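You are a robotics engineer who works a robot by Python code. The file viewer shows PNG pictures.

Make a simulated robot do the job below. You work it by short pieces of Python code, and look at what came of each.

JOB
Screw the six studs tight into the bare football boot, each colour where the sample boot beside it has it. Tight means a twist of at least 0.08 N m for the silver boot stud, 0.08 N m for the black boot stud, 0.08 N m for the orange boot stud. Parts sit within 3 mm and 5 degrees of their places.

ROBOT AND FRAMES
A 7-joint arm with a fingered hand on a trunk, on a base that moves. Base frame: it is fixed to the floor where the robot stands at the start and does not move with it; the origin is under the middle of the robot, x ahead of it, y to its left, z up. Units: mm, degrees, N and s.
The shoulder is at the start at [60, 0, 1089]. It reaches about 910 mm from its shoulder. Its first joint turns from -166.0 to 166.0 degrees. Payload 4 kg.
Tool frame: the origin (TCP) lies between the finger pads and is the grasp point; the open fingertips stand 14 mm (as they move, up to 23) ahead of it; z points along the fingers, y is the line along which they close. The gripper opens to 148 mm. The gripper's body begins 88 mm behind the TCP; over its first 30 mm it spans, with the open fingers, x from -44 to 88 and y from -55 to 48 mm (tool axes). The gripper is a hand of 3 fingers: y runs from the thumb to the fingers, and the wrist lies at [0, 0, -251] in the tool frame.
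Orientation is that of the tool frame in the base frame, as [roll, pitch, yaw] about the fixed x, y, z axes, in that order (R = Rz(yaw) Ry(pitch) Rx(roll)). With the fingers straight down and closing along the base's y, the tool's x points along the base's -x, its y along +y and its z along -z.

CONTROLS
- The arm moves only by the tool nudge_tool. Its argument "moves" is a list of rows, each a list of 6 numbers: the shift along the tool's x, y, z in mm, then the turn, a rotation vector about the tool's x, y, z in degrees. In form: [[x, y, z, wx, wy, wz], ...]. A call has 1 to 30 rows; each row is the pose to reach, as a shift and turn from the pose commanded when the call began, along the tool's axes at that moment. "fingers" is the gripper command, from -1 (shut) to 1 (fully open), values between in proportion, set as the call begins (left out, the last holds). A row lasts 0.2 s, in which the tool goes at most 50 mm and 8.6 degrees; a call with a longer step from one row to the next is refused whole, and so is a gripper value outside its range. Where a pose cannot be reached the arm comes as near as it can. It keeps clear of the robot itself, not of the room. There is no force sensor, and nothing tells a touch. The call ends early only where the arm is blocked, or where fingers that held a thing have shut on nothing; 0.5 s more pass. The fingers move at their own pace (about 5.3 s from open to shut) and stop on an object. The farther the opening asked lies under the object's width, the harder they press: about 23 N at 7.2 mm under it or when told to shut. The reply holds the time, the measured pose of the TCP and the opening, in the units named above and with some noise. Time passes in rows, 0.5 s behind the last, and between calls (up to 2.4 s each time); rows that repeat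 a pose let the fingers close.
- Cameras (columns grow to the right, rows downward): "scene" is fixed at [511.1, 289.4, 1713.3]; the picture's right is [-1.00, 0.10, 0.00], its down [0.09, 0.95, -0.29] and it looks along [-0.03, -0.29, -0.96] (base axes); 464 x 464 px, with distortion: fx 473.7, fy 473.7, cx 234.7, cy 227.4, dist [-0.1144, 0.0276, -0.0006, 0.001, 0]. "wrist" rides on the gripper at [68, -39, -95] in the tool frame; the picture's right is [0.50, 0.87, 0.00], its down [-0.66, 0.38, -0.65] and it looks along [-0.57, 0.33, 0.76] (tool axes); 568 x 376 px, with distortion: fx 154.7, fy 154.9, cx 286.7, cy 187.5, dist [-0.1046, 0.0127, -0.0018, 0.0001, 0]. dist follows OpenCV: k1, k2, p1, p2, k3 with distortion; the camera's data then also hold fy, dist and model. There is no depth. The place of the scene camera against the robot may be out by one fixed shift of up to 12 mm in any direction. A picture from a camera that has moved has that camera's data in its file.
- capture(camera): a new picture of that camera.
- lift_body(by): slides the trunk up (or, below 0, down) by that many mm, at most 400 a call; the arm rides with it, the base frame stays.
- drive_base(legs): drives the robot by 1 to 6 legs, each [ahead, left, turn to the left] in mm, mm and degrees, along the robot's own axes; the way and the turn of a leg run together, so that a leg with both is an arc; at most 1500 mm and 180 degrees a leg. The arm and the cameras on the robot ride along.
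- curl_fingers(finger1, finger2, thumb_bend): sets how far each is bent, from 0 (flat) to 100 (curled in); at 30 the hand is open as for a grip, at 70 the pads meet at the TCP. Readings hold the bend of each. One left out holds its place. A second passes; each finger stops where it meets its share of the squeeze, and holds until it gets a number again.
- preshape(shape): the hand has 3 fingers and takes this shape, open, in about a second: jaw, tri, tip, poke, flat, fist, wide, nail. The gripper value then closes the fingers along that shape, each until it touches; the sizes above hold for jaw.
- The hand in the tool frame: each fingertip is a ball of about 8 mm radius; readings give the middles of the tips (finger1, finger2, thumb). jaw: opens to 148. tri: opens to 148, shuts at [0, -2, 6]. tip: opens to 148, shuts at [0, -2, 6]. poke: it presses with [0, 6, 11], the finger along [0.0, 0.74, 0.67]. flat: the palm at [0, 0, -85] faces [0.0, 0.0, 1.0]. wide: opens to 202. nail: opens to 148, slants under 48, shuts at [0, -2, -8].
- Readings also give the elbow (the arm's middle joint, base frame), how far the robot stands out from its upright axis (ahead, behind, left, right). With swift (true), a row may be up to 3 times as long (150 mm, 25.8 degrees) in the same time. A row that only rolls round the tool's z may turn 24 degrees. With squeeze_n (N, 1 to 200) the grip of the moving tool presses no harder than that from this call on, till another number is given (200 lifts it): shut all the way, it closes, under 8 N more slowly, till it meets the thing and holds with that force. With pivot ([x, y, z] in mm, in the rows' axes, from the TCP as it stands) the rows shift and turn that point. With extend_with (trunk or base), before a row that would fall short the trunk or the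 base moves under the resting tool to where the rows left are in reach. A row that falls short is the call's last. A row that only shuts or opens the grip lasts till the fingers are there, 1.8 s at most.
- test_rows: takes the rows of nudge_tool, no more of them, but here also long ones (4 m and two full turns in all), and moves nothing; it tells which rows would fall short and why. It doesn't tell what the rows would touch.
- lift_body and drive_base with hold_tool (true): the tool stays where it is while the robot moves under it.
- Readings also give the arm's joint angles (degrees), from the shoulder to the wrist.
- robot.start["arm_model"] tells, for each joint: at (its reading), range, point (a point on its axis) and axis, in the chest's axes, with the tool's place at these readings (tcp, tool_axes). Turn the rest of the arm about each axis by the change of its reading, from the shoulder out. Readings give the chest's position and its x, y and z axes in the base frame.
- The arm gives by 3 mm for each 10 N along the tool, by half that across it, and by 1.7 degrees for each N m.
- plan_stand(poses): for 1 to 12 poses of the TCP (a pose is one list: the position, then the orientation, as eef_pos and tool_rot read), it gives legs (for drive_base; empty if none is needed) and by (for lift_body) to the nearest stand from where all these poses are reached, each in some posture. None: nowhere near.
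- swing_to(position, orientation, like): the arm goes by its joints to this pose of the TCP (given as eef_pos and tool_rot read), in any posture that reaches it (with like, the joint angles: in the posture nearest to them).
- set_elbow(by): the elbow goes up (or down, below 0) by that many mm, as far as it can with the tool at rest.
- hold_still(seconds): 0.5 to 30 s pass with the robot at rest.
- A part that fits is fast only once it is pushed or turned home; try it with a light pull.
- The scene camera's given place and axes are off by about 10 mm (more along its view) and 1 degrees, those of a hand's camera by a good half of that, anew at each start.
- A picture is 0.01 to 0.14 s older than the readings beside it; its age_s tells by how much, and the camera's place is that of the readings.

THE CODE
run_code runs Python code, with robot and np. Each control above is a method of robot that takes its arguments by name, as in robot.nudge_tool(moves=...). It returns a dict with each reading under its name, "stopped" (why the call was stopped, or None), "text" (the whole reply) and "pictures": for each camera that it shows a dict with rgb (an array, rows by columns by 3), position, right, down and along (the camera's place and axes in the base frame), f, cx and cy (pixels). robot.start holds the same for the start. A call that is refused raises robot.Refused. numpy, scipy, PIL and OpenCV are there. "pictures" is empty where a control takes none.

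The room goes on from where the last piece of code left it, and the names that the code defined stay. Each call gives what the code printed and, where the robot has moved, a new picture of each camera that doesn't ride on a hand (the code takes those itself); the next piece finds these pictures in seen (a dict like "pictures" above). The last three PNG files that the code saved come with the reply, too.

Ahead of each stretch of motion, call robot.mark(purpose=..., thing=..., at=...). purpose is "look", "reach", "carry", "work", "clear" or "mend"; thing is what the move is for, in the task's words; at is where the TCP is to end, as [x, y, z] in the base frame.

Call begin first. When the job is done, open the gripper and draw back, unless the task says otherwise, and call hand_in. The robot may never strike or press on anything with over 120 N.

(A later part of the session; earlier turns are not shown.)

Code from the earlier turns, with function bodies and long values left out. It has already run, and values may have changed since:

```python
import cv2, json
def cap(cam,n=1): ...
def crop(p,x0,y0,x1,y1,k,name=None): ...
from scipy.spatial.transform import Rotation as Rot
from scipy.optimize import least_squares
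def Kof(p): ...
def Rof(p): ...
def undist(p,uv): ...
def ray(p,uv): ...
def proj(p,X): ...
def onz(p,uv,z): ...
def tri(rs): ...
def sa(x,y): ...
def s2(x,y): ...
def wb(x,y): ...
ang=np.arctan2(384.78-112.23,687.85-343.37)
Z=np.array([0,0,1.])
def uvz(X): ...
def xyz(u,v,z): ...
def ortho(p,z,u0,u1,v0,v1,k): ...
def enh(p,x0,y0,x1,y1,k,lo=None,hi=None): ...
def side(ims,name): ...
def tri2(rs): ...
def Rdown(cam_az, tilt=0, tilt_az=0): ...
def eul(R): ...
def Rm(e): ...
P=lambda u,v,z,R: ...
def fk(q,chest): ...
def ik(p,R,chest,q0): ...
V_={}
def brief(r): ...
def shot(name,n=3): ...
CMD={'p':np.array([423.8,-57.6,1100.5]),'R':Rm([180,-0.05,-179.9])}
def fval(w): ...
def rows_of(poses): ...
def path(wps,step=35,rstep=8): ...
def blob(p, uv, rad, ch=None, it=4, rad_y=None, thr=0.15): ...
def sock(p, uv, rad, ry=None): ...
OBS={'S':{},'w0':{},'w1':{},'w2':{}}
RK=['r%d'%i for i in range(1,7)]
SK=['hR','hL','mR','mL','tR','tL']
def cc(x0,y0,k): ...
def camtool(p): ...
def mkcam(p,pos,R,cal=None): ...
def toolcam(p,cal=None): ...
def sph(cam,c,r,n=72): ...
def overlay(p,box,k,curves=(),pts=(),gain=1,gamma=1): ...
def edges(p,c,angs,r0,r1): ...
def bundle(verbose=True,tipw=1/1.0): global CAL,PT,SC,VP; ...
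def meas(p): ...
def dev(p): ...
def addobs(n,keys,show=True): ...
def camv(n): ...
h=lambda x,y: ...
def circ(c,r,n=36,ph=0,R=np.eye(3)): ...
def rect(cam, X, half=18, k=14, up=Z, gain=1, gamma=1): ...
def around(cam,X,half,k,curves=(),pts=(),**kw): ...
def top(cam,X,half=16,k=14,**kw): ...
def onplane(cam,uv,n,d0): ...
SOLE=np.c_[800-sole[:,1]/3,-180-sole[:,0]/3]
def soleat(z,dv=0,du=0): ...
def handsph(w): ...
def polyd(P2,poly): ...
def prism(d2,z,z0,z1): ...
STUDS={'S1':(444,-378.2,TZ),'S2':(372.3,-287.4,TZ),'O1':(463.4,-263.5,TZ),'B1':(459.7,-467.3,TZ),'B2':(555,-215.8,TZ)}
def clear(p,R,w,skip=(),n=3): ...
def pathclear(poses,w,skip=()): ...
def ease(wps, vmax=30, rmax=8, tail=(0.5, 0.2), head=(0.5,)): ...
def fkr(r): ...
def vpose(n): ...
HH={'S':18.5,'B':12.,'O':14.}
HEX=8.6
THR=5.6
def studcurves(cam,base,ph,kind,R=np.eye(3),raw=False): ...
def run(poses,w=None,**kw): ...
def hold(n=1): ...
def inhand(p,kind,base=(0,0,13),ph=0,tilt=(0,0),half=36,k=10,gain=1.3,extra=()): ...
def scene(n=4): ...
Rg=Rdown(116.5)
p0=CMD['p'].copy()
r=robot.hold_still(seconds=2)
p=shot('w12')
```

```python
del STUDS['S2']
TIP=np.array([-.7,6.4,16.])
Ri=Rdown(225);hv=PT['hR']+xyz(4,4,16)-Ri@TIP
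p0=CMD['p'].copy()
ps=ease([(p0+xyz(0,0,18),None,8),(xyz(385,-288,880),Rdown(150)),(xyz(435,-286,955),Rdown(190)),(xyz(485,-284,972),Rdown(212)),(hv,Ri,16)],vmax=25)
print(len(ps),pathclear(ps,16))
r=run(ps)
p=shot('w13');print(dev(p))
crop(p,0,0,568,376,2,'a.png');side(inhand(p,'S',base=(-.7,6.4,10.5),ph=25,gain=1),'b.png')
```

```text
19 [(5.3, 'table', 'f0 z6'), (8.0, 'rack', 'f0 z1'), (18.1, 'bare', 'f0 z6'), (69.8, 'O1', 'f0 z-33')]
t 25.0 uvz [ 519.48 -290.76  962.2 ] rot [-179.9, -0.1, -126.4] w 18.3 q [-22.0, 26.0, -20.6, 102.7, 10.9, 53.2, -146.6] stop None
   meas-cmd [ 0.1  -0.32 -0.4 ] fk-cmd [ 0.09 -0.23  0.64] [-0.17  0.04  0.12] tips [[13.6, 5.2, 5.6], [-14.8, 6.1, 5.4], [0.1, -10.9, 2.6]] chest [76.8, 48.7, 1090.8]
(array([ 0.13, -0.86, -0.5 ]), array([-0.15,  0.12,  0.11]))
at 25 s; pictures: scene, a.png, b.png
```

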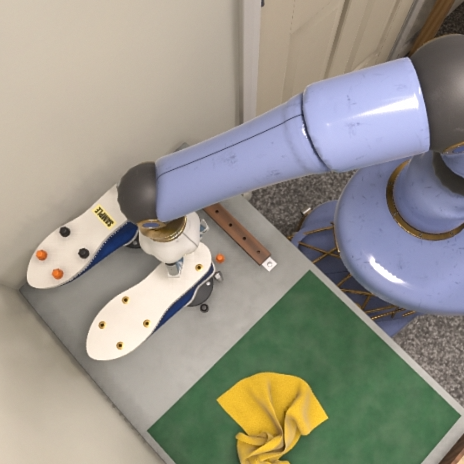

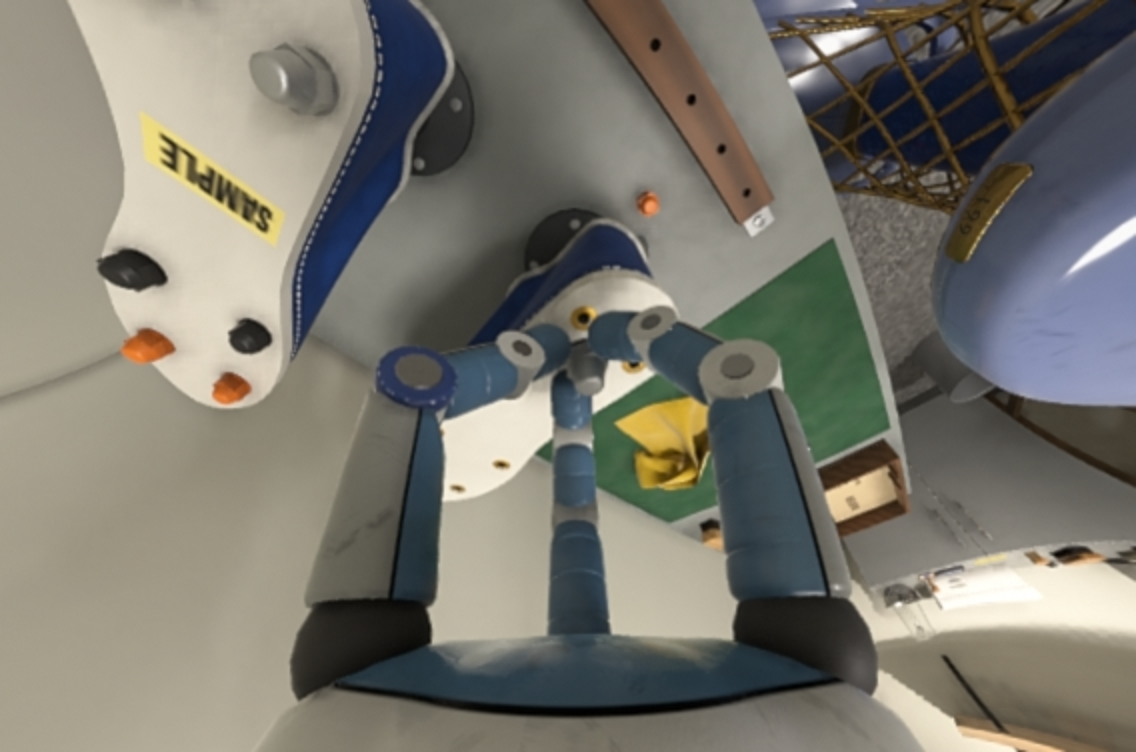

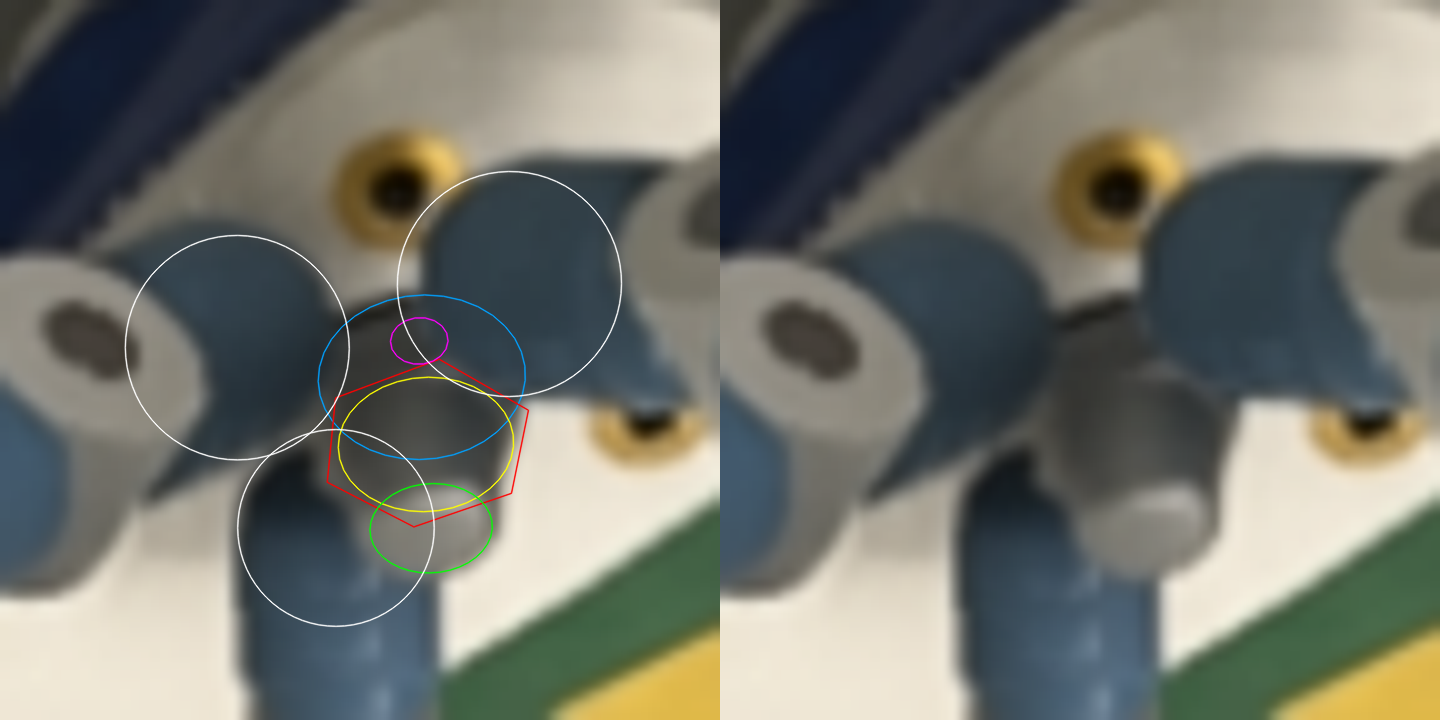

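```python
addobs('w13',['r3','r4','r5','r6','mL'])
def dark(p,uv,rad=3.3,ry=None):
    img=p['rgb'][...,0].astype(np.float32);c=np.array(uv,float);ry=ry or rad
    for _ in range(6):
        g=np.arange(-1,1.001,0.03);gx,gy=np.meshgrid(g,g);rr=np.hypot(gx,gy)
        a=cv2.remap(img,(c[0]+gx*rad).astype(np.float32),(c[1]+gy*ry).astype(np.float32),cv2.INTER_CUBIC)
        lo=a[rr<1].min();hi=np.percentile(a[(rr>.9)&(rr<1)],15);d=np.clip((lo+hi)/2+6-a,0,12)*(rr<=1)
        c=c+np.array([(d*gx).sum()*rad,(d*gy).sum()*ry])/d.sum()
    return c
cam=camv('w13');c=proj(cam,PT['hR'])[0];OBS['w13']['hR']=dark(p,c,4.5,4);print(OBS['w13']['hR']-c)
bundle(tipw=0.5)
def studcurves(cam,base,ph,kind,R=np.eye(3),raw=False):
    a=R[:,2];p_=(0 if raw else np.degrees(ang))+ph+30;H=HH[kind]
    cone=np.vstack([circ(base+a*z,r_,48,0,R) for z,r_ in((HEX,7),(H-1.3,5.4),(H-.4,4.9),(H,4))])
    hull=cv2.convexHull(proj(cam,cone).astype(np.float32))[:,0]
    cs=[circ(base+a*.4,8.7,36,0,R),circ(base+a*HEX,8.75,6,p_,R),circ(base+a*H,4,36,0,R),circ(base-a*THR,2.5,18,0,R)]
    return [(proj(cam,c),col) for c,col in zip(cs,[(0,160,255),(255,0,0),(0,255,0),(255,0,255)])]+[(hull,(255,255,0))]
def inhand(p,kind,base=(0,0,13),ph=0,tilt=(0,0),half=26,k=14,gain=1.3,gamma=1,extra=(),tips=False,cen=(0,4,8)):
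    tc=toolcam(p);R=Rot.from_rotvec([tilt[0],tilt[1],0],degrees=True).as_matrix()@np.diag([1.,-1,-1])
    cs=studcurves(tc,np.array(base,float),30+ph,kind,R,raw=True)+list(extra)
    if tips:cs+=[(proj(tc,sph(tc,np.array(t),8)),(255,255,255)) for t in p['r']['fingertips']]
    return [around(tc,np.array(cen,float),half,k,cs,gain=gain,gamma=gamma),around(tc,np.array(cen,float),half,k,gain=gain,gamma=gamma)]
a,R=VP['w9'];b9=R.T@(PT['S2']-18.3*Z-a);print('stud in tool before closing',b9)
side(inhand(V_['w9'],'S',base=b9,ph=25),'a.png')
side(inhand(V_['w13'],'S',base=(-.8,5.8,10.8),ph=25,gain=1.5),'b.png')
a,R=VP['w13'];print('pose-cmd',uvz(a-CMD['p']),'socket in tool',R.T@(PT['hR']-a))
```

```text
r3 [-2.33 -0.59]
r4 [-1.79 -0.95]
r5 [-1.34 -1.03]
r6 [-0.89 -1.1 ]
mL [-0.13  0.27]
[-2.11 -0.02]
S rms px 0.18 max S2 0.58 
w0 rms px 0.07 max mR 0.14 [-0.37 -0.09  0.35  0.01 -0.    0.06]
w1 rms px 0.18 max S1 0.58 [ 0.22  0.21  0.1   0.05 -0.08  0.09]
w2 rms px 0.2 max S1 0.64 [-0.02  0.52 -0.44  0.08 -0.01 -0.03]
w3 rms px 0.11 max O1 0.27 [ 0.07 -0.81 -0.04 -0.06 -0.   -0.08]
w4 rms px 0.22 max S1 0.76 [ 0.31 -0.13 -0.33 -0.02 -0.05  0.34]
w5 rms px 0.04 max r4 0.06 [ 0.55  0.26  0.28  0.    0.02 -0.06]
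w7 rms px 0.27 max kLF 0.55 [ 0.14 -1.32  0.07 -0.17 -0.   -0.06]
w8 rms px 0.18 max kLF 0.27 [-0.52  0.4   0.26 -0.06 -0.05  0.16]
w9 rms px 0.01 max r6 0.01 [-0.05  0.02 -0.02 -0.   -0.    0.01]
w13 rms px 0.09 max r3 0.18 [-0.85  0.12  0.01  0.01  0.12 -0.46]
tip w0 0 0.61 1.12
tip w0 1 -0.46 0.66
tip w0 2 -0.12 0.14
tip w2 0 0.59 0.35
tip w2 1 0.31 0.56
tip w2 2 -0.14 0.52
tip w4 0 -0.6 0.48
tip w4 1 0.04 0.39
tip w4 2 -0.06 0.62
cal [-2.43 -0.01  3.14 -0.57 -0.23  0.29 -4.51  7.22 -1.85  0.11 -1.01 -1.61  0.61 -3.74  0.14]
sd  [0.44 0.36 0.71 0.1  0.09 0.15 3.17 3.04 2.85 0.2  0.2  0.18 0.24 0.79 0.87]
r1 [ 395.3  -417.18  791.25] [0.54 0.35 0.79]
r2 [ 396.26 -377.1   791.26] [0.45 0.31 0.8 ]
r3 [ 397.14 -337.15  791.22] [0.38 0.29 0.8 ]
r4 [ 398.01 -297.06  791.16] [0.35 0.28 0.79]
r5 [ 398.87 -257.06  791.27] [0.35 0.32 0.8 ]
hR [ 515.28 -288.4   930.12] [0.44 0.52 0.87]
hL [ 516.05 -250.33  930.14] [0.5  0.6  0.87]
mR [ 641.16 -298.71  930.14] [0.7  0.81 0.88]
mL [ 642.36 -244.78  930.15] [0.72 0.83 0.88]
tR [ 696.91 -295.81  930.14] [0.86 0.95 0.88]
tL [ 698.31 -249.79  930.14] [0.86 0.95 0.88]
S1 [ 443.2  -378.73  801.53] [0.78 0.61 1.53]
S2 [ 370.87 -288.39  802.22] [0.47 0.43 0.94]
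O1 [ 462.13 -262.95  796.8 ] [0.5  0.92 1.18]
corner [ 329.87 -504.77  775.58] [1.03 0.88 1.51]
kLF [ 384.58 -196.93  790.77] [0.51 0.59 1.41]
r6 [ 399.63 -217.13  791.39] [0.36 0.34 0.8 ]
kLB [ 416.   -197.52  790.53] [0.56 0.68 1.33]
stud in tool before closing [-0.76  8.84 12.17]
pose-cmd [-0.49  0.21  0.11] socket in tool [ 2.93  2.7  32.6 ]
at 25 s; pictures: a.png, b.png
```

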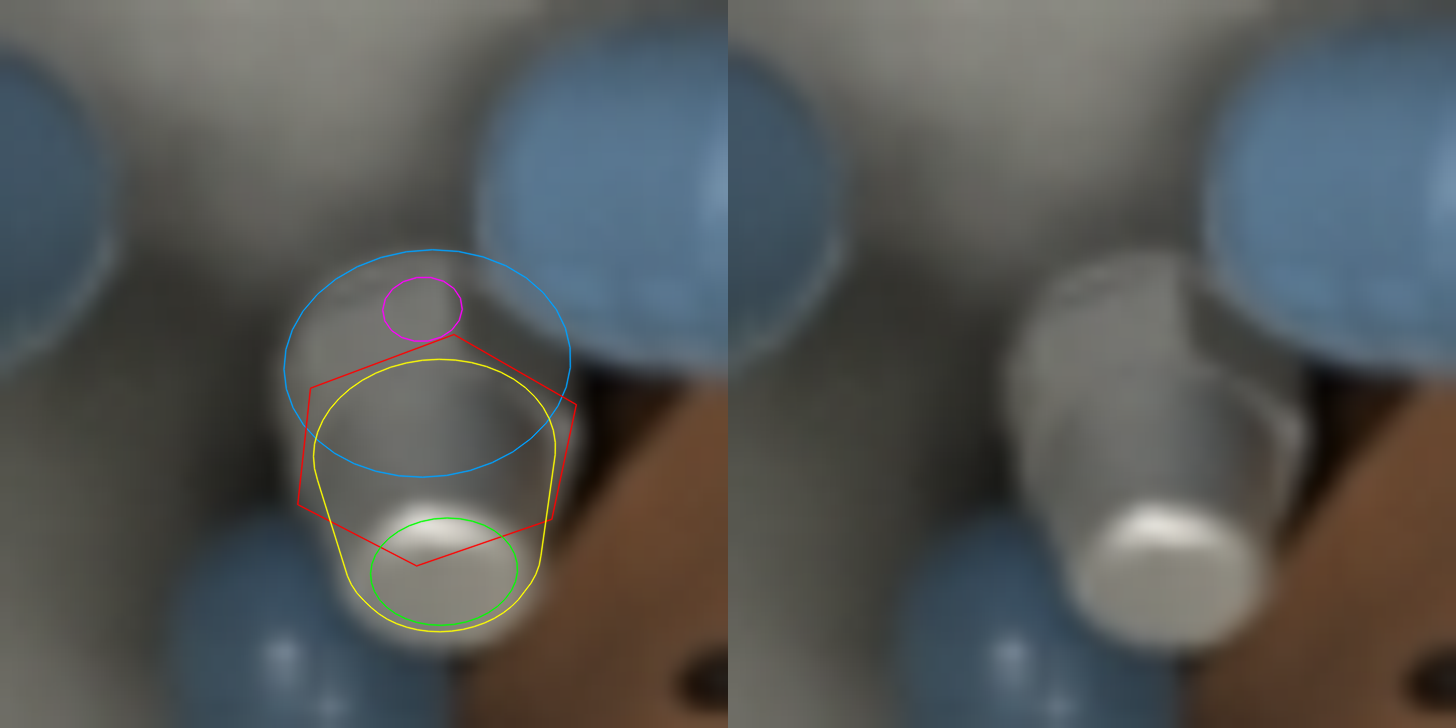

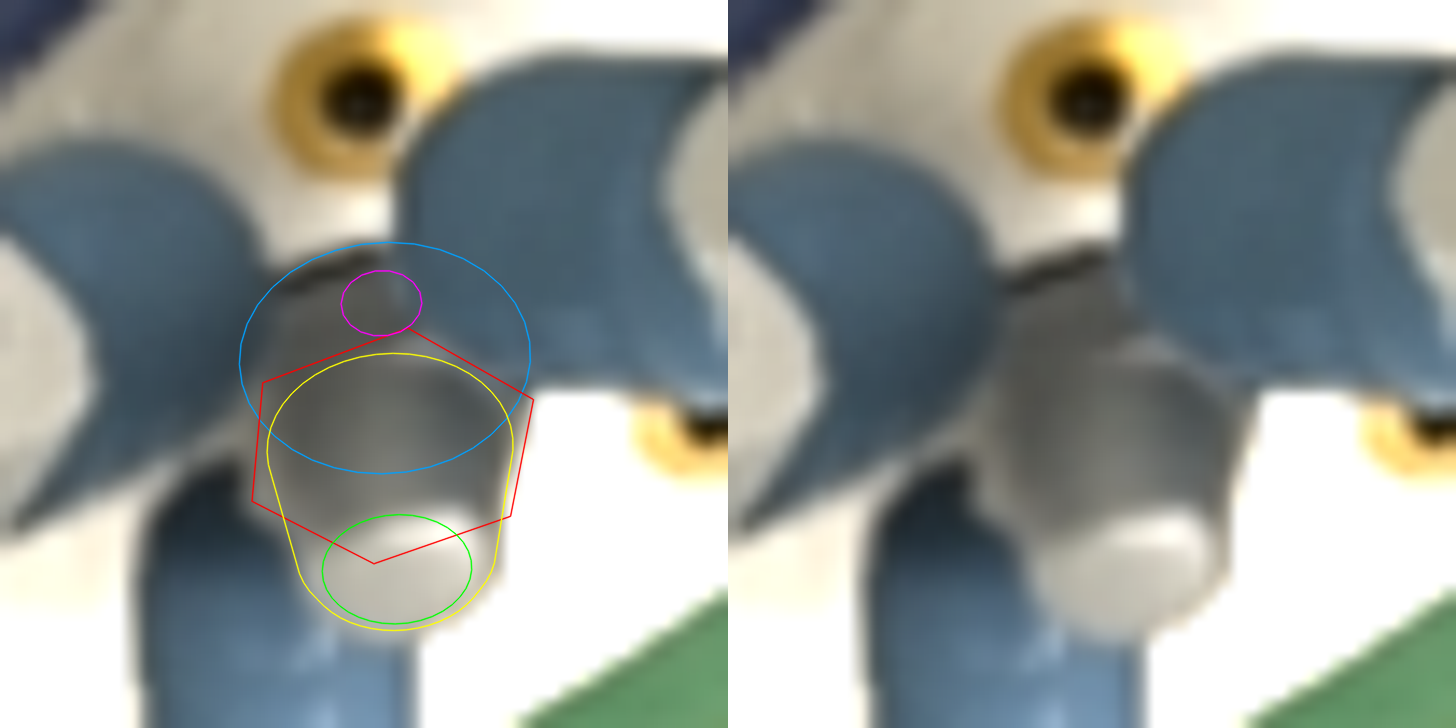

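```python
def locate(n,keys,darkkeys=(),show=True):
    # tool pose from fixed holes in the picture, with the readings as a prior
    addobs(n,keys,False);p=V_[n];a0,R0=vpose(n)
    for k in darkkeys:
        cam=mkcam(p,a0,R0);ring=proj(cam,circ(PT[k],4.4));ex=(ring.max(0)-ring.min(0))/2
        OBS[n][k]=dark(p,proj(cam,PT[k])[0],*ex)
    ks=list(OBS[n])
    def f(x):
        cam=mkcam(p,a0+x[:3],Rot.from_rotvec(x[3:],degrees=True).as_matrix()@R0)
        return np.r_[((proj(cam,[PT[k] for k in ks])-[OBS[n][k] for k in ks])/.15).ravel(),x[:3]/.6,x[3:]/.2]
    s=least_squares(f,np.zeros(6),loss='cauchy',f_scale=2);x=s.x
    e=np.abs(s.fun[:-6].reshape(-1,2)).max(1)*.15
    for k,q in zip(ks,e):
        if q>.6: del OBS[n][k]
    VP[n]=(a0+x[:3],Rot.from_rotvec(x[3:],degrees=True).as_matrix()@R0)
    if show:print('locate',dict(zip(ks,e.round(2).tolist())),'pose-cmd',uvz(VP[n][0]-CMD['p']),uvz(Rot.from_matrix(VP[n][1]@CMD['R'].T).as_rotvec(degrees=True)))
    return VP[n]
TIP=np.array([-.7,5.7,15.8])
a,R=VP['w13'];d=PT['hR']+2*Z-(a+R@TIP);print(uvz(d))
t1=CMD['p']+d
r=run(ease([(t1+5*Z,None),(t1,None)],vmax=5))
p=shot('w14');a,R=locate('w14',['r3','r4','r5','r6','mL'],['hL'])
print('tip-socket',uvz(a+R@TIP-PT['hR']))
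crop(p,0,0,568,376,2,'a.png');side(inhand(p,'S',base=(-.7,5.7,10.3),ph=25,gain=1.2,half=36,k=10,extra=[(proj(camv('w14'),circ(PT[k],r_)),(0,255,255)) for k in('hR','hL') for r_ in(2.7,6.2)]),'b.png')
```

```text
[ -2.8   -3.84 -14.78]
t 26.2 uvz [ 517.18 -293.02  946.6 ] rot [-179.8, 0.1, -126.7] w 18.3 q [-21.0, 27.3, -20.0, 103.6, 11.5, 50.9, -147.4] stop None
   meas-cmd [ 0.6   1.26 -1.22] fk-cmd [ 1.24 -0.08  0.67] [-0.21 -0.09 -0.05] tips [[13.6, 5.2, 5.6], [-14.8, 6.1, 5.4], [0.1, -10.9, 2.6]] chest [76.9, 48.6, 1090.8]
locate {'r3': 0.06, 'r4': 0.02, 'r5': 0.04, 'r6': 0.04, 'mL': 0.07, 'hL': 0.06} pose-cmd [1.68 0.53 0.01] [-0.32 -0.09  0.  ]
tip-socket [2.21 0.24 1.87]
at 26 s; pictures: scene, a.png, b.png
```

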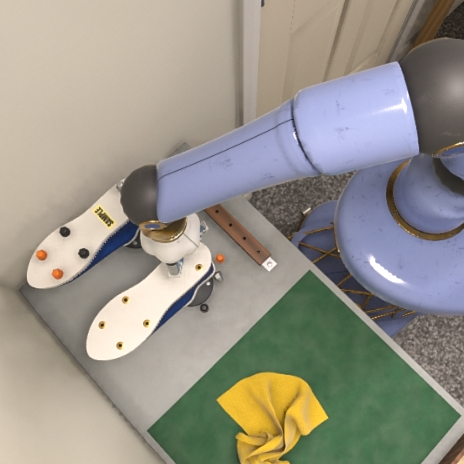

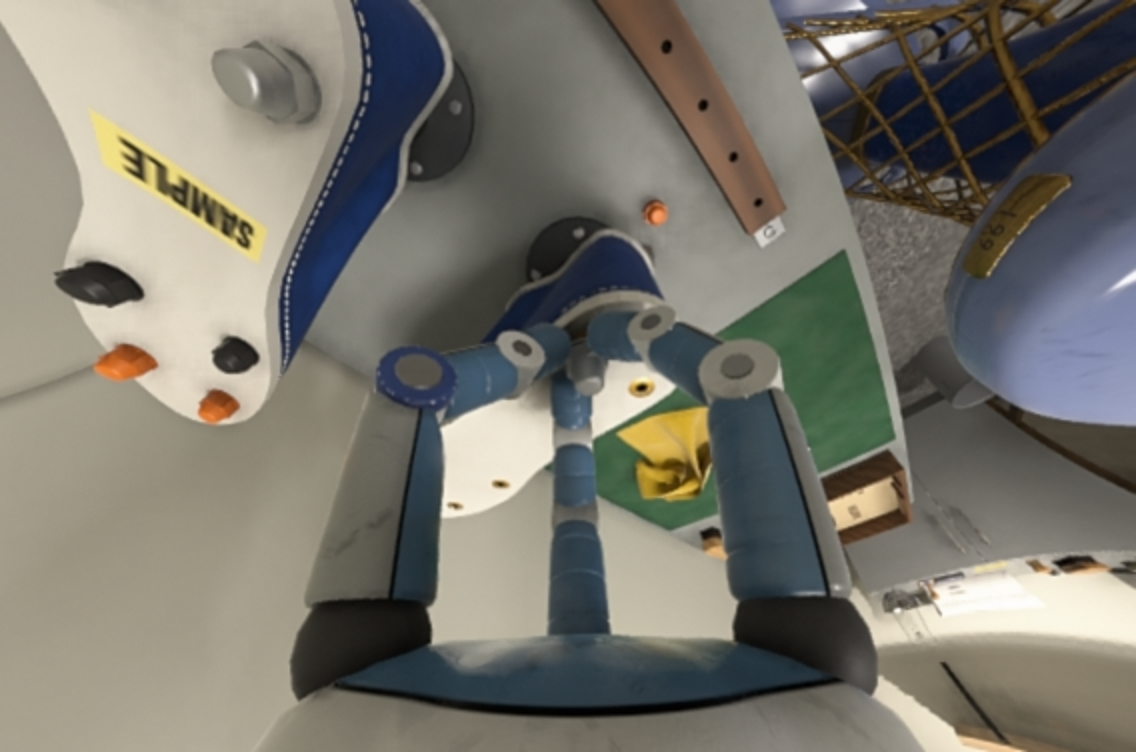

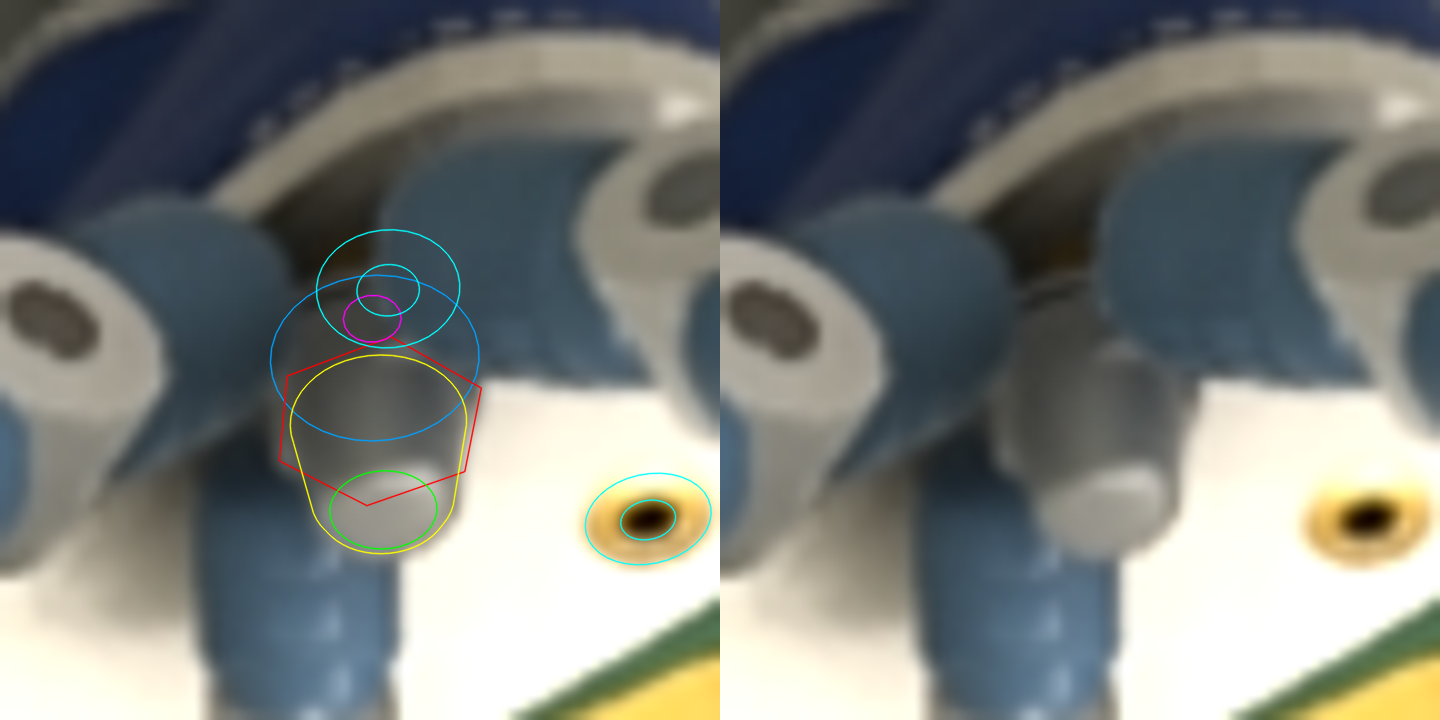

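```python
NV=[14]
def look(keys,darkkeys=(),n=2):
    NV[0]+=1;nm='w%d'%NV[0];p=shot(nm,n);print(nm,end=' ');a,R=locate(nm,keys,darkkeys);return nm,p,a,R
def shift(du,dv,dz,n=2):
    return [(CMD['p']+xyz(du,dv,dz)*(i+1)/n,CMD['R'].copy()) for i in range(n)]
r=run(shift(-2.1,-.25,-1.0))
nm,p,a,R=look(['r3','r4','r5','r6','mL'],['hL']);print('tip-socket',uvz(a+R@TIP-PT['hR']))
side(inhand(p,'S',base=(-.7,5.7,10.3),ph=25,gain=1.2,half=36,k=10,extra=[(proj(camv(nm),circ(PT[k],r_)),(0,255,255)) for k in('hR','hL') for r_ in(2.7,6.2)]),'b.png')
```

```text
t 26.9 uvz [ 515.91 -294.31  947.4 ] rot [-179.8, 0.1, -126.7] w 18.2 q [-20.9, 27.1, -20.0, 103.9, 11.4, 50.8, -147.6] stop None
   meas-cmd [1.42 0.22 0.58] fk-cmd [ 1.51 -0.07  1.73] [-0.22 -0.05  0.07] tips [[14.1, 4.8, 5.2], [-14.8, 6.1, 5.4], [0.1, -10.9, 2.6]] chest [76.9, 48.6, 1090.8]
w15 locate {'r3': 0.08, 'r4': 0.04, 'r5': 0.0, 'r6': 0.04, 'mL': 0.11, 'hL': 0.05} pose-cmd [1.58 0.42 1.05] [-0.28 -0.09  0.08]
tip-socket [-0.   -0.11  1.92]
at 27 s; pictures: scene, b.png
```

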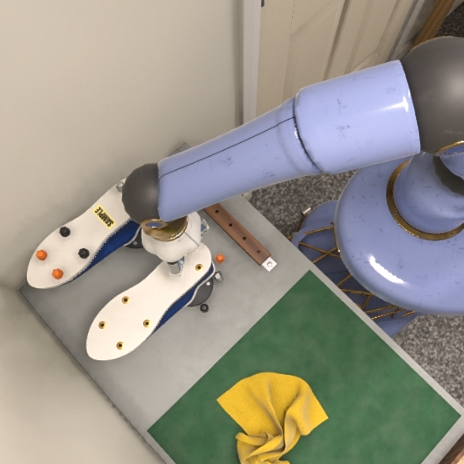

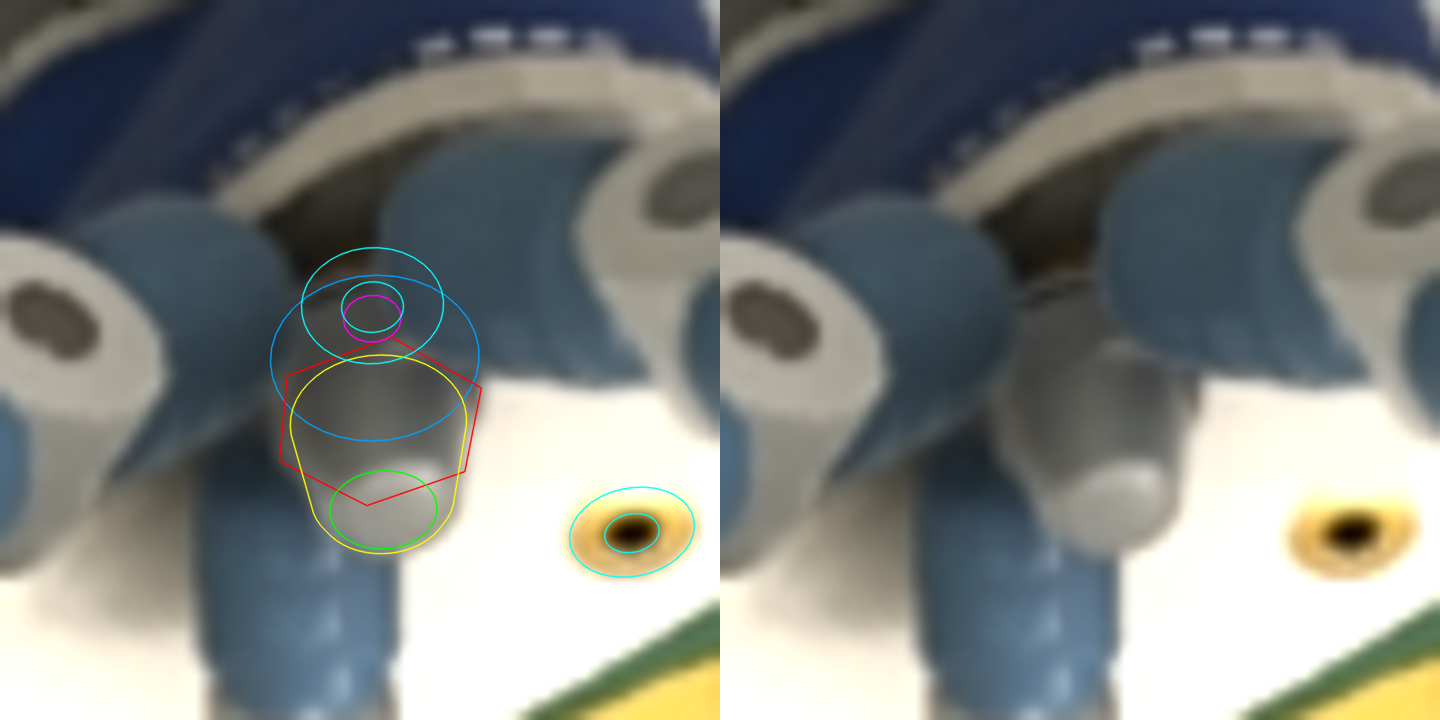

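```python
r=run(shift(0,0,-4,4))
nm,p,a,R=look(['r3','r4','r5','r6','mL'],['hL']);print('tip-socket',uvz(a+R@TIP-PT['hR']))
def sockcurves(nm,ks): return [(proj(camv(nm),circ(PT[k],r_)),(0,255,255)) for k in ks for r_ in(2.7,6.2)]
side(inhand(p,'S',base=(-.7,5.7,10.3),ph=25,gain=1.2,half=36,k=10,extra=sockcurves(nm,('hR','hL'))),'b.png')
```

```text
t 27.8 uvz [ 516.19 -294.92  943.5 ] rot [-179.8, 0.1, -126.7] w 18.7 q [-20.8, 27.4, -19.9, 104.2, 11.6, 50.3, -147.7] stop None
   meas-cmd [ 1.71 -0.38  0.68] fk-cmd [0.9  0.44 2.05] [-0.15 -0.02 -0.02] tips [[14.1, 4.8, 5.2], [-14.8, 6.1, 5.4], [0.1, -10.9, 2.6]] chest [76.8, 48.7, 1090.8]
w16 locate {'r3': 0.06, 'r4': 0.03, 'r5': 0.02, 'r6': 0.11, 'mL': 0.11, 'hL': 0.05} pose-cmd [1.59 0.97 1.61] [-0.27 -0.13  0.07]
tip-socket [ 0.02  0.45 -1.52]
at 28 s; pictures: scene, b.png
```

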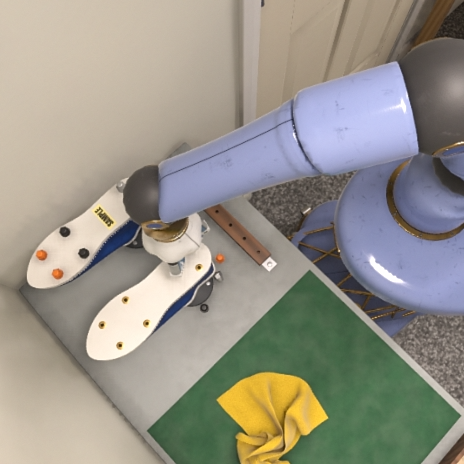

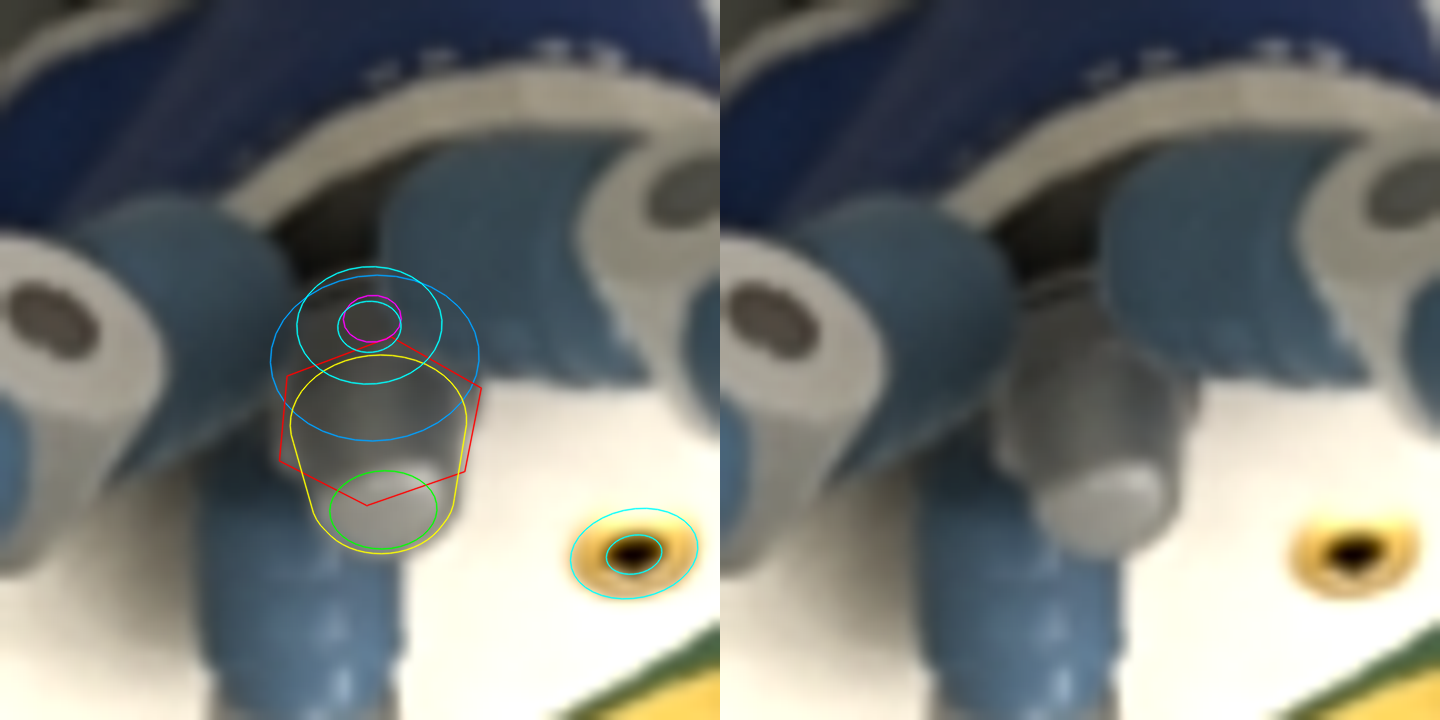

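```python
from scipy.ndimage import gaussian_filter
def track(p,q,c,half=6):
    def pre(x):
        g=np.log(x['rgb'].mean(2)+8);return (gaussian_filter(g,.6)-gaussian_filter(g,2.5)).astype(np.float32)
    A,B=pre(p),pre(q);g=np.arange(-half,half+.1,.5);gx,gy=np.meshgrid(g,g)
    def S(I,d):
        a=cv2.remap(I,(c[0]+gx+d[0]).astype(np.float32),(c[1]+gy+d[1]).astype(np.float32),cv2.INTER_CUBIC);a=a-a.mean();return a/np.linalg.norm(a)
    T=S(A,(0,0));best=np.zeros(2)
    for st,n in((.5,10),(.1,5),(.03,4)):
        cand=[best+st*np.array([i,j]) for i in range(-n,n+1) for j in range(-n,n+1)];sc_=[(T*S(B,d)).sum() for d in cand];best=cand[int(np.argmax(sc_))]
    return np.r_[best,max(sc_)]
FE={'thumbdip':h(521,349),'f1dip':h(650,321),'studtop':h(590,385)}
def moved(n0,n1): print('moved',{k:track(V_[n0],V_[n1],c).round(2).tolist() for k,c in FE.items()})
moved('w14','w15');moved('w14','w16')
r=run(shift(0,-.3,-1.6,2))
nm,p,a,R=look(['r3','r4','r5','r6','mL'],['hL']);print('tip-socket',uvz(a+R@TIP-PT['hR']));moved('w14',nm)
side(inhand(p,'S',base=(-.7,5.7,10.3),ph=25,gain=1.2,half=36,k=10,extra=sockcurves(nm,('hR','hL'))),'b.png')
```

```text
moved {'thumbdip': [0.0, 0.0, 1.0], 'f1dip': [0.03, 0.07, 0.99], 'studtop': [0.1, -0.3, 0.98]}
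moved {'thumbdip': [0.03, 0.03, 1.0], 'f1dip': [0.16, 0.17, 0.98], 'studtop': [0.07, -0.13, 0.99]}
t 28.5 uvz [ 516.16 -295.28  943.2 ] rot [-179.9, 0.1, -126.5] w 18.6 q [-20.5, 27.5, -19.8, 104.0, 11.7, 50.3, -147.9] stop None
   meas-cmd [ 1.68 -0.44  1.98] fk-cmd [ 1.05 -0.58  4.03] [-0.15 -0.17 -0.06] tips [[14.1, 4.8, 5.2], [-14.8, 6.1, 5.4], [0.1, -10.9, 2.6]] chest [76.3, 48.8, 1090.9]
w17 locate {'r3': 0.09, 'r4': 0.02, 'r5': 0.05, 'r6': 0.04, 'mL': 0.22, 'hL': 0.07} pose-cmd [1.63 0.81 2.89] [-0.16 -0.17  0.1 ]
tip-socket [ 0.07  0.02 -1.83]
moved {'thumbdip': [0.1, 0.13, 1.0], 'f1dip': [0.26, 0.47, 0.98], 'studtop': [0.17, 0.23, 0.98]}
at 29 s; pictures: scene, b.png
```

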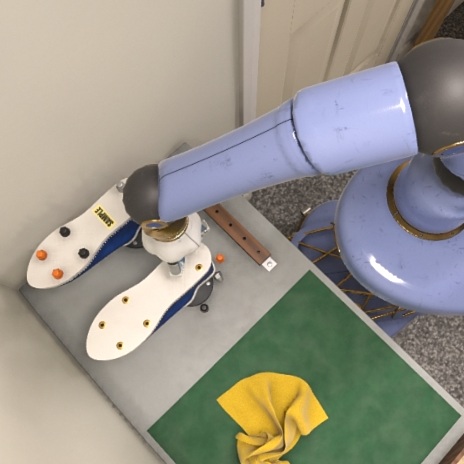

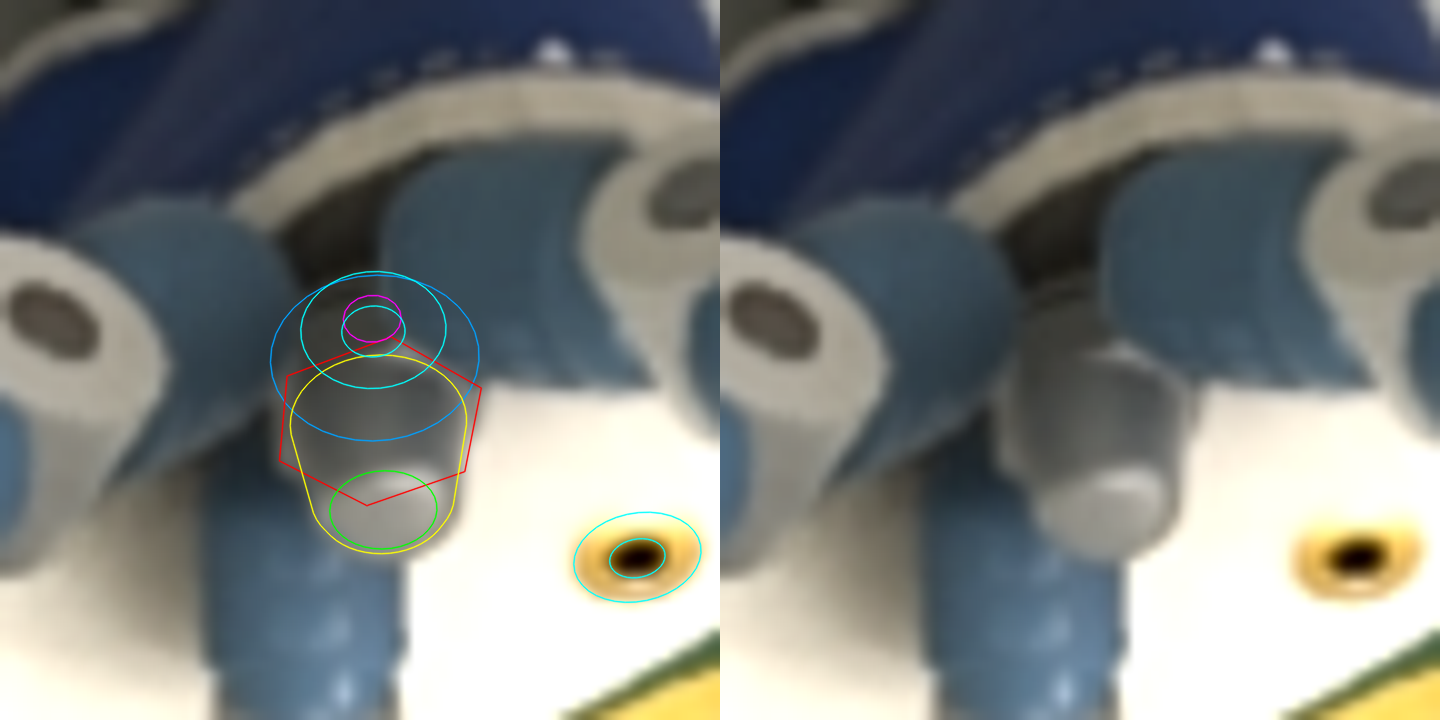

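```python
def turn(deg,piv,dz=0,dxy=(0,0),step=18,axis=None,dz0=0,**kw):
    # clockwise (seen from above) about a vertical axis through the tool point piv
    n=int(np.ceil(abs(deg)/step));p0,R0=CMD['p'].copy(),CMD['R'].copy();piv=np.array(piv,float);c=p0+R0@piv;poses=[];rows=[]
    ax=np.array([0,0,1.]) if axis is None else R0.T@axis
    for i in range(1,n+1):
        f=i/n;R=R0@Rot.from_rotvec(ax*deg*f,degrees=True).as_matrix();d=xyz(dxy[0]*min(1,3*f),dxy[1]*min(1,3*f),dz*f+dz0)
        poses.append((c+d-R@piv,R));rows.append([float(t) for t in np.r_[R0.T@d,ax*deg*f]])
    try: r=robot.nudge_tool(moves=rows,pivot=[float(t) for t in piv],**kw)
    except robot.Refused as e:
        print('refused',e);raise
    CMD['p'],CMD['R']=poses[-1];r['cmd']=(CMD['p'].copy(),CMD['R'].copy());r.pop('pictures',None);brief(r);a,R=fkr(r)
    print('   fk-cmd',uvz(a-CMD['p']),uvz(Rot.from_matrix(R@CMD['R'].T).as_rotvec(degrees=True)),'tips',r['fingertips'],r['bend'])
    if r['stopped']:print(r['text'])
    return r
robot.mark(purpose='work',thing='silver boot stud',at=list(CMD['p']))
r=turn(90,TIP,dz0=.6,dz=-.3,step=15)
nm,p,a,R=look([],[])
crop(p,0,0,568,376,2,'a.png');moved('w14',nm)
side(inhand(p,'S',base=(-.7,5.7,10.3),ph=25,gain=1.2,half=36,k=10,extra=sockcurves(nm,('hR','hL'))),'b.png')
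```

```text
t 30.1 uvz [ 510.37 -290.83  943.9 ] rot [179.7, -0.2, 143.5] w 18.5 q [-36.3, 30.8, -40.3, 105.7, 25.1, 52.7, -69.1] stop None
   fk-cmd [2.04 0.56 3.07] [ 0.34 -0.18  0.2 ] tips [[13.8, 4.5, 4.3], [-14.0, 7.5, 4.0], [0.1, -10.9, 2.6]] [67.0, 66.0, 66.0]
w18 Traceback (most recent call last):
  File "code37", line 4, in look
    NV[0]+=1;nm='w%d'%NV[0];p=shot(nm,n);print(nm,end=' ');a,R=locate(nm,keys,darkkeys);return nm,p,a,R
                                                               ~~~~~~^^^^^^^^^^^^^^^^^^
  File "code36", line 12, in locate
    s=least_squares(f,np.zeros(6),loss='cauchy',f_scale=2);x=s.x
  File "code36", line 11, in f
    return np.r_[((proj(cam,[PT[k] for k in ks])-[OBS[n][k] for k in ks])/.15).ravel(),x[:3]/.6,x[3:]/.2]
                   ~~~~^^^^^^^^^^^^^^^^^^^^^^^^^
  File "code3", line 16, in proj
    return cv2.projectPoints(c,np.zeros(3),np.zeros(3),Kof(p),np.array(p['dist']))[0].reshape(-1,2)
           ^^^^^^^^^^^^^^^^^^^^^^^^^^^^^^^^^^^^^^^^^^^^^^^^^^^^^^^^^^^^^^^^^^^^^^^^^^^^^^^^^^
AttributeError: 'NoneType' object has no attribute 'reshape'
at 30 s; pictures: scene
```

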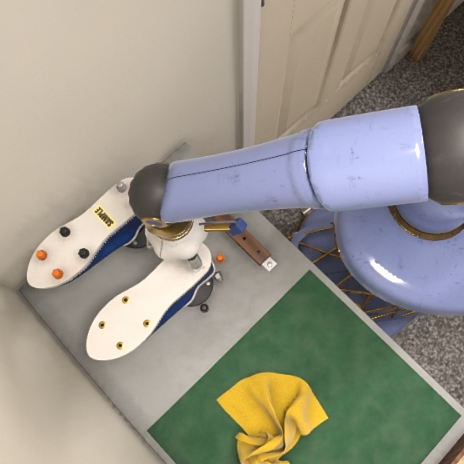

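```python
FILLED=set(['hR'])
def visible(n):
    p=V_[n];a,R=vpose(n);cam=mkcam(p,a,R);out=[]
    ws=[2*(np.hypot(*t[:2])-8) for t in p['r']['fingertips']];S,names=handsph(ws);S=S[[x!='cam' for x in names]];C=a+S[:,:3]@R.T
    for k in RK+SK:
        if k in FILLED: continue
        d=PT[k]-cam['position'];L=np.linalg.norm(d);d/=L
        if d@cam['along']<.55: continue
        c=proj(cam,PT[k])[0]
        if np.linalg.norm(c-[286.7,187.5])>172 or c[1]>312: continue
        q=C-cam['position'];m=q@d>0
        if (np.linalg.norm(np.cross(q,d),axis=1)-S[:,3]-(q@d)*(7/L+.02))[m].min()<0: continue
        if k in RK:
            X=uvz(cam['position']+np.outer(np.linspace(0,L,60),d))
            if min(prism(polyd(X[:,:2]-o,SOLE),X[:,2],835,930).min() for o in(np.zeros(2),np.array([-4.2,-165])))<5: continue
        out.append(k)
    return out
def locate2(nm):
    ks=visible(nm);cam=mkcam(V_[nm],*vpose(nm))
    if not ks: VP[nm]=vpose(nm);print('no fixed holes seen');return VP[nm]
    dk=[k for k in ks if k in SK and np.linalg.norm(PT[k]-cam['position'])<175]
    return locate(nm,[k for k in ks if k not in dk],dk)
def look(n=2):
    NV[0]+=1;nm='w%d'%NV[0];p=shot(nm,n);print(nm,end=' ');a,R=locate2(nm);return nm,p,a,R
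nm='w18';p=V_[nm];a,R=locate2(nm);print('tip-socket',uvz(a+R@TIP-PT['hR']))
crop(p,0,0,568,376,2,'a.png');moved('w14',nm)
side(inhand(p,'S',base=(-.7,5.7,10.3),ph=25,gain=1.2,half=36,k=10,extra=sockcurves(nm,('hR','hL'))),'b.png')
```

```text
locate {'r1': 0.03, 'r2': 0.1, 'r3': 0.04, 'r4': 0.05, 'r5': 0.07, 'hL': 0.05} pose-cmd [2.03 1.24 2.11] [ 0.17 -0.24  0.75]
tip-socket [ 0.48  0.61 -2.26]
moved {'thumbdip': [-0.03, 0.0, 0.91], 'f1dip': [-2.0, 0.33, 0.76], 'studtop': [-1.94, -0.47, 0.69]}
at 30 s; pictures: a.png, b.png
```

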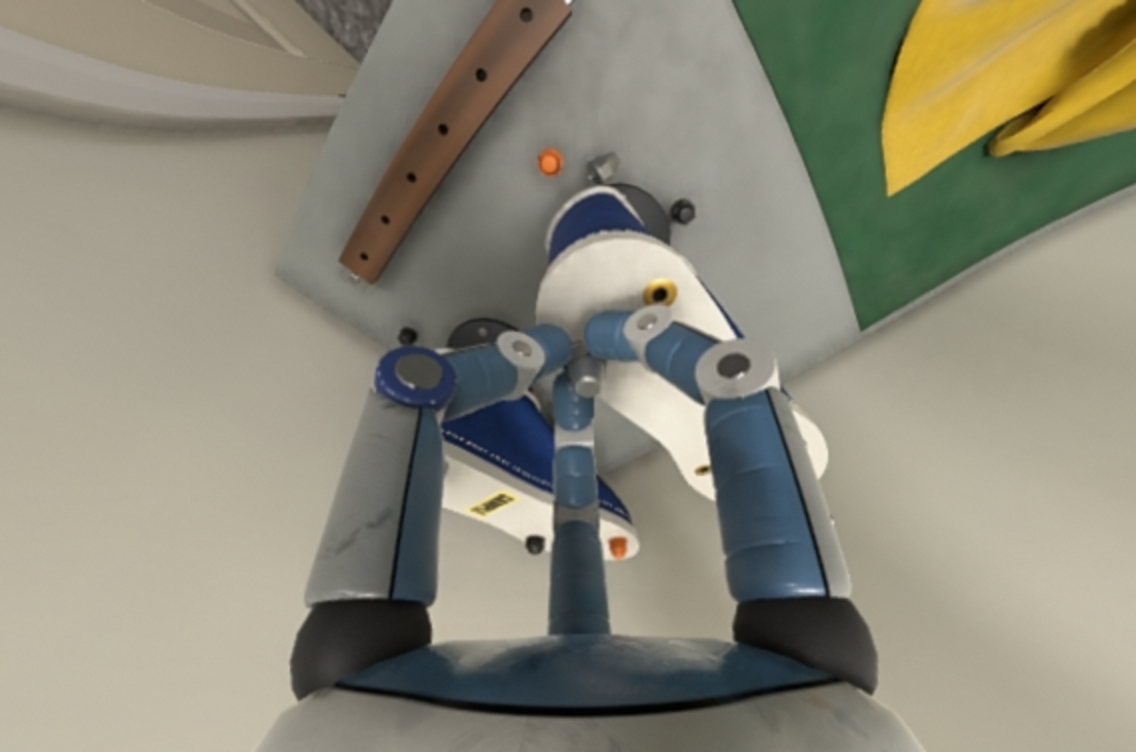

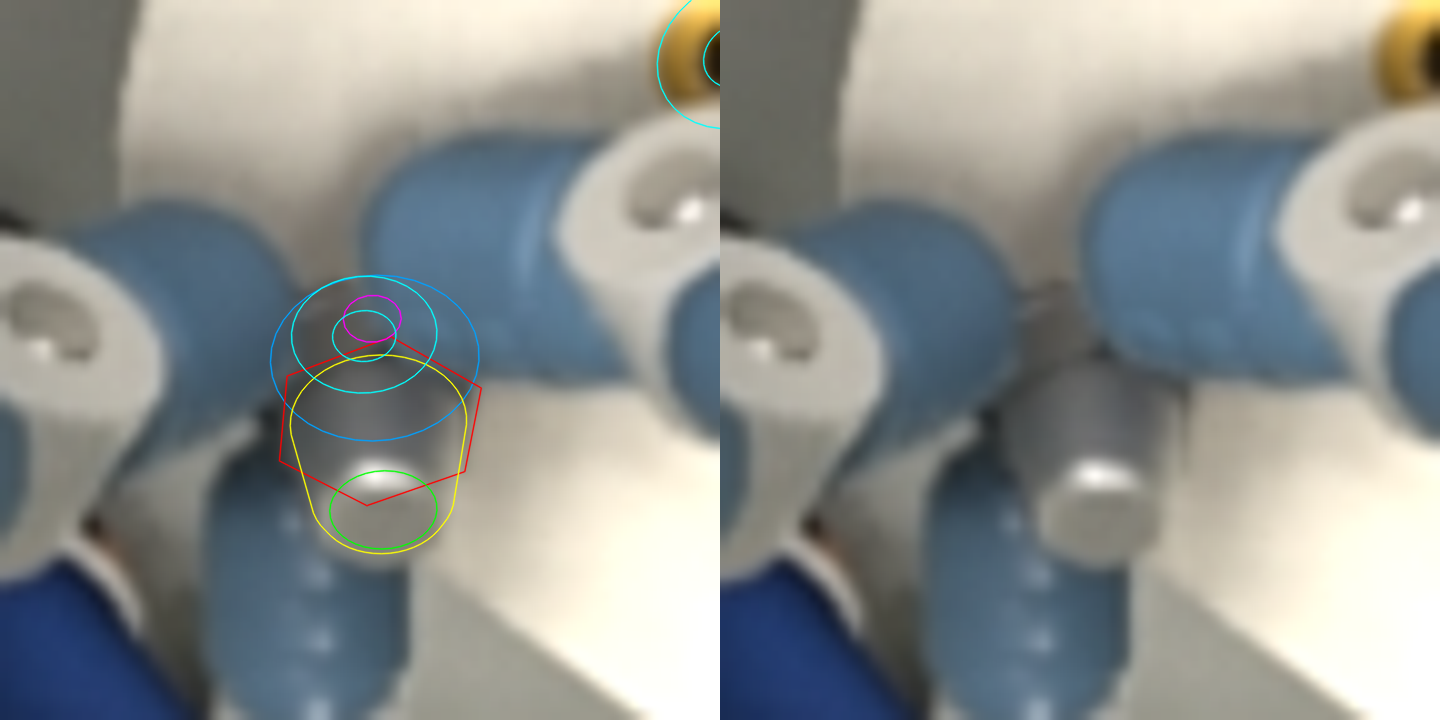

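```python
r=turn(115,TIP,dz=-.2,dxy=(-.4,-.5),step=16)
nm,p,a,R=look();print('tip-socket',uvz(a+R@TIP-PT['hR']))
crop(p,0,0,568,376,2,'a.png')
side(inhand(p,'S',base=(-.7,5.7,10.3),ph=25,gain=1.2,half=36,k=10,extra=sockcurves(nm,('hR','hL'))),'b.png')
```

```text
t 32.1 uvz [ 514.5  -283.51  943.7 ] rot [179.7, 0.0, 28.8] w 18.5 q [-53.0, 43.4, -65.3, 105.4, 44.9, 61.7, 31.5] stop None
   fk-cmd [ 0.4  -0.57  3.57] [-0.3  -0.03  0.47] tips [[13.6, 2.3, 4.0], [-14.0, 7.5, 4.0], [0.1, -10.9, 2.6]] [67.0, 67.0, 66.0]
w19 no fixed holes seen
tip-socket [-1.59 -1.43 -1.75]
at 32 s; pictures: scene, a.png, b.png
```

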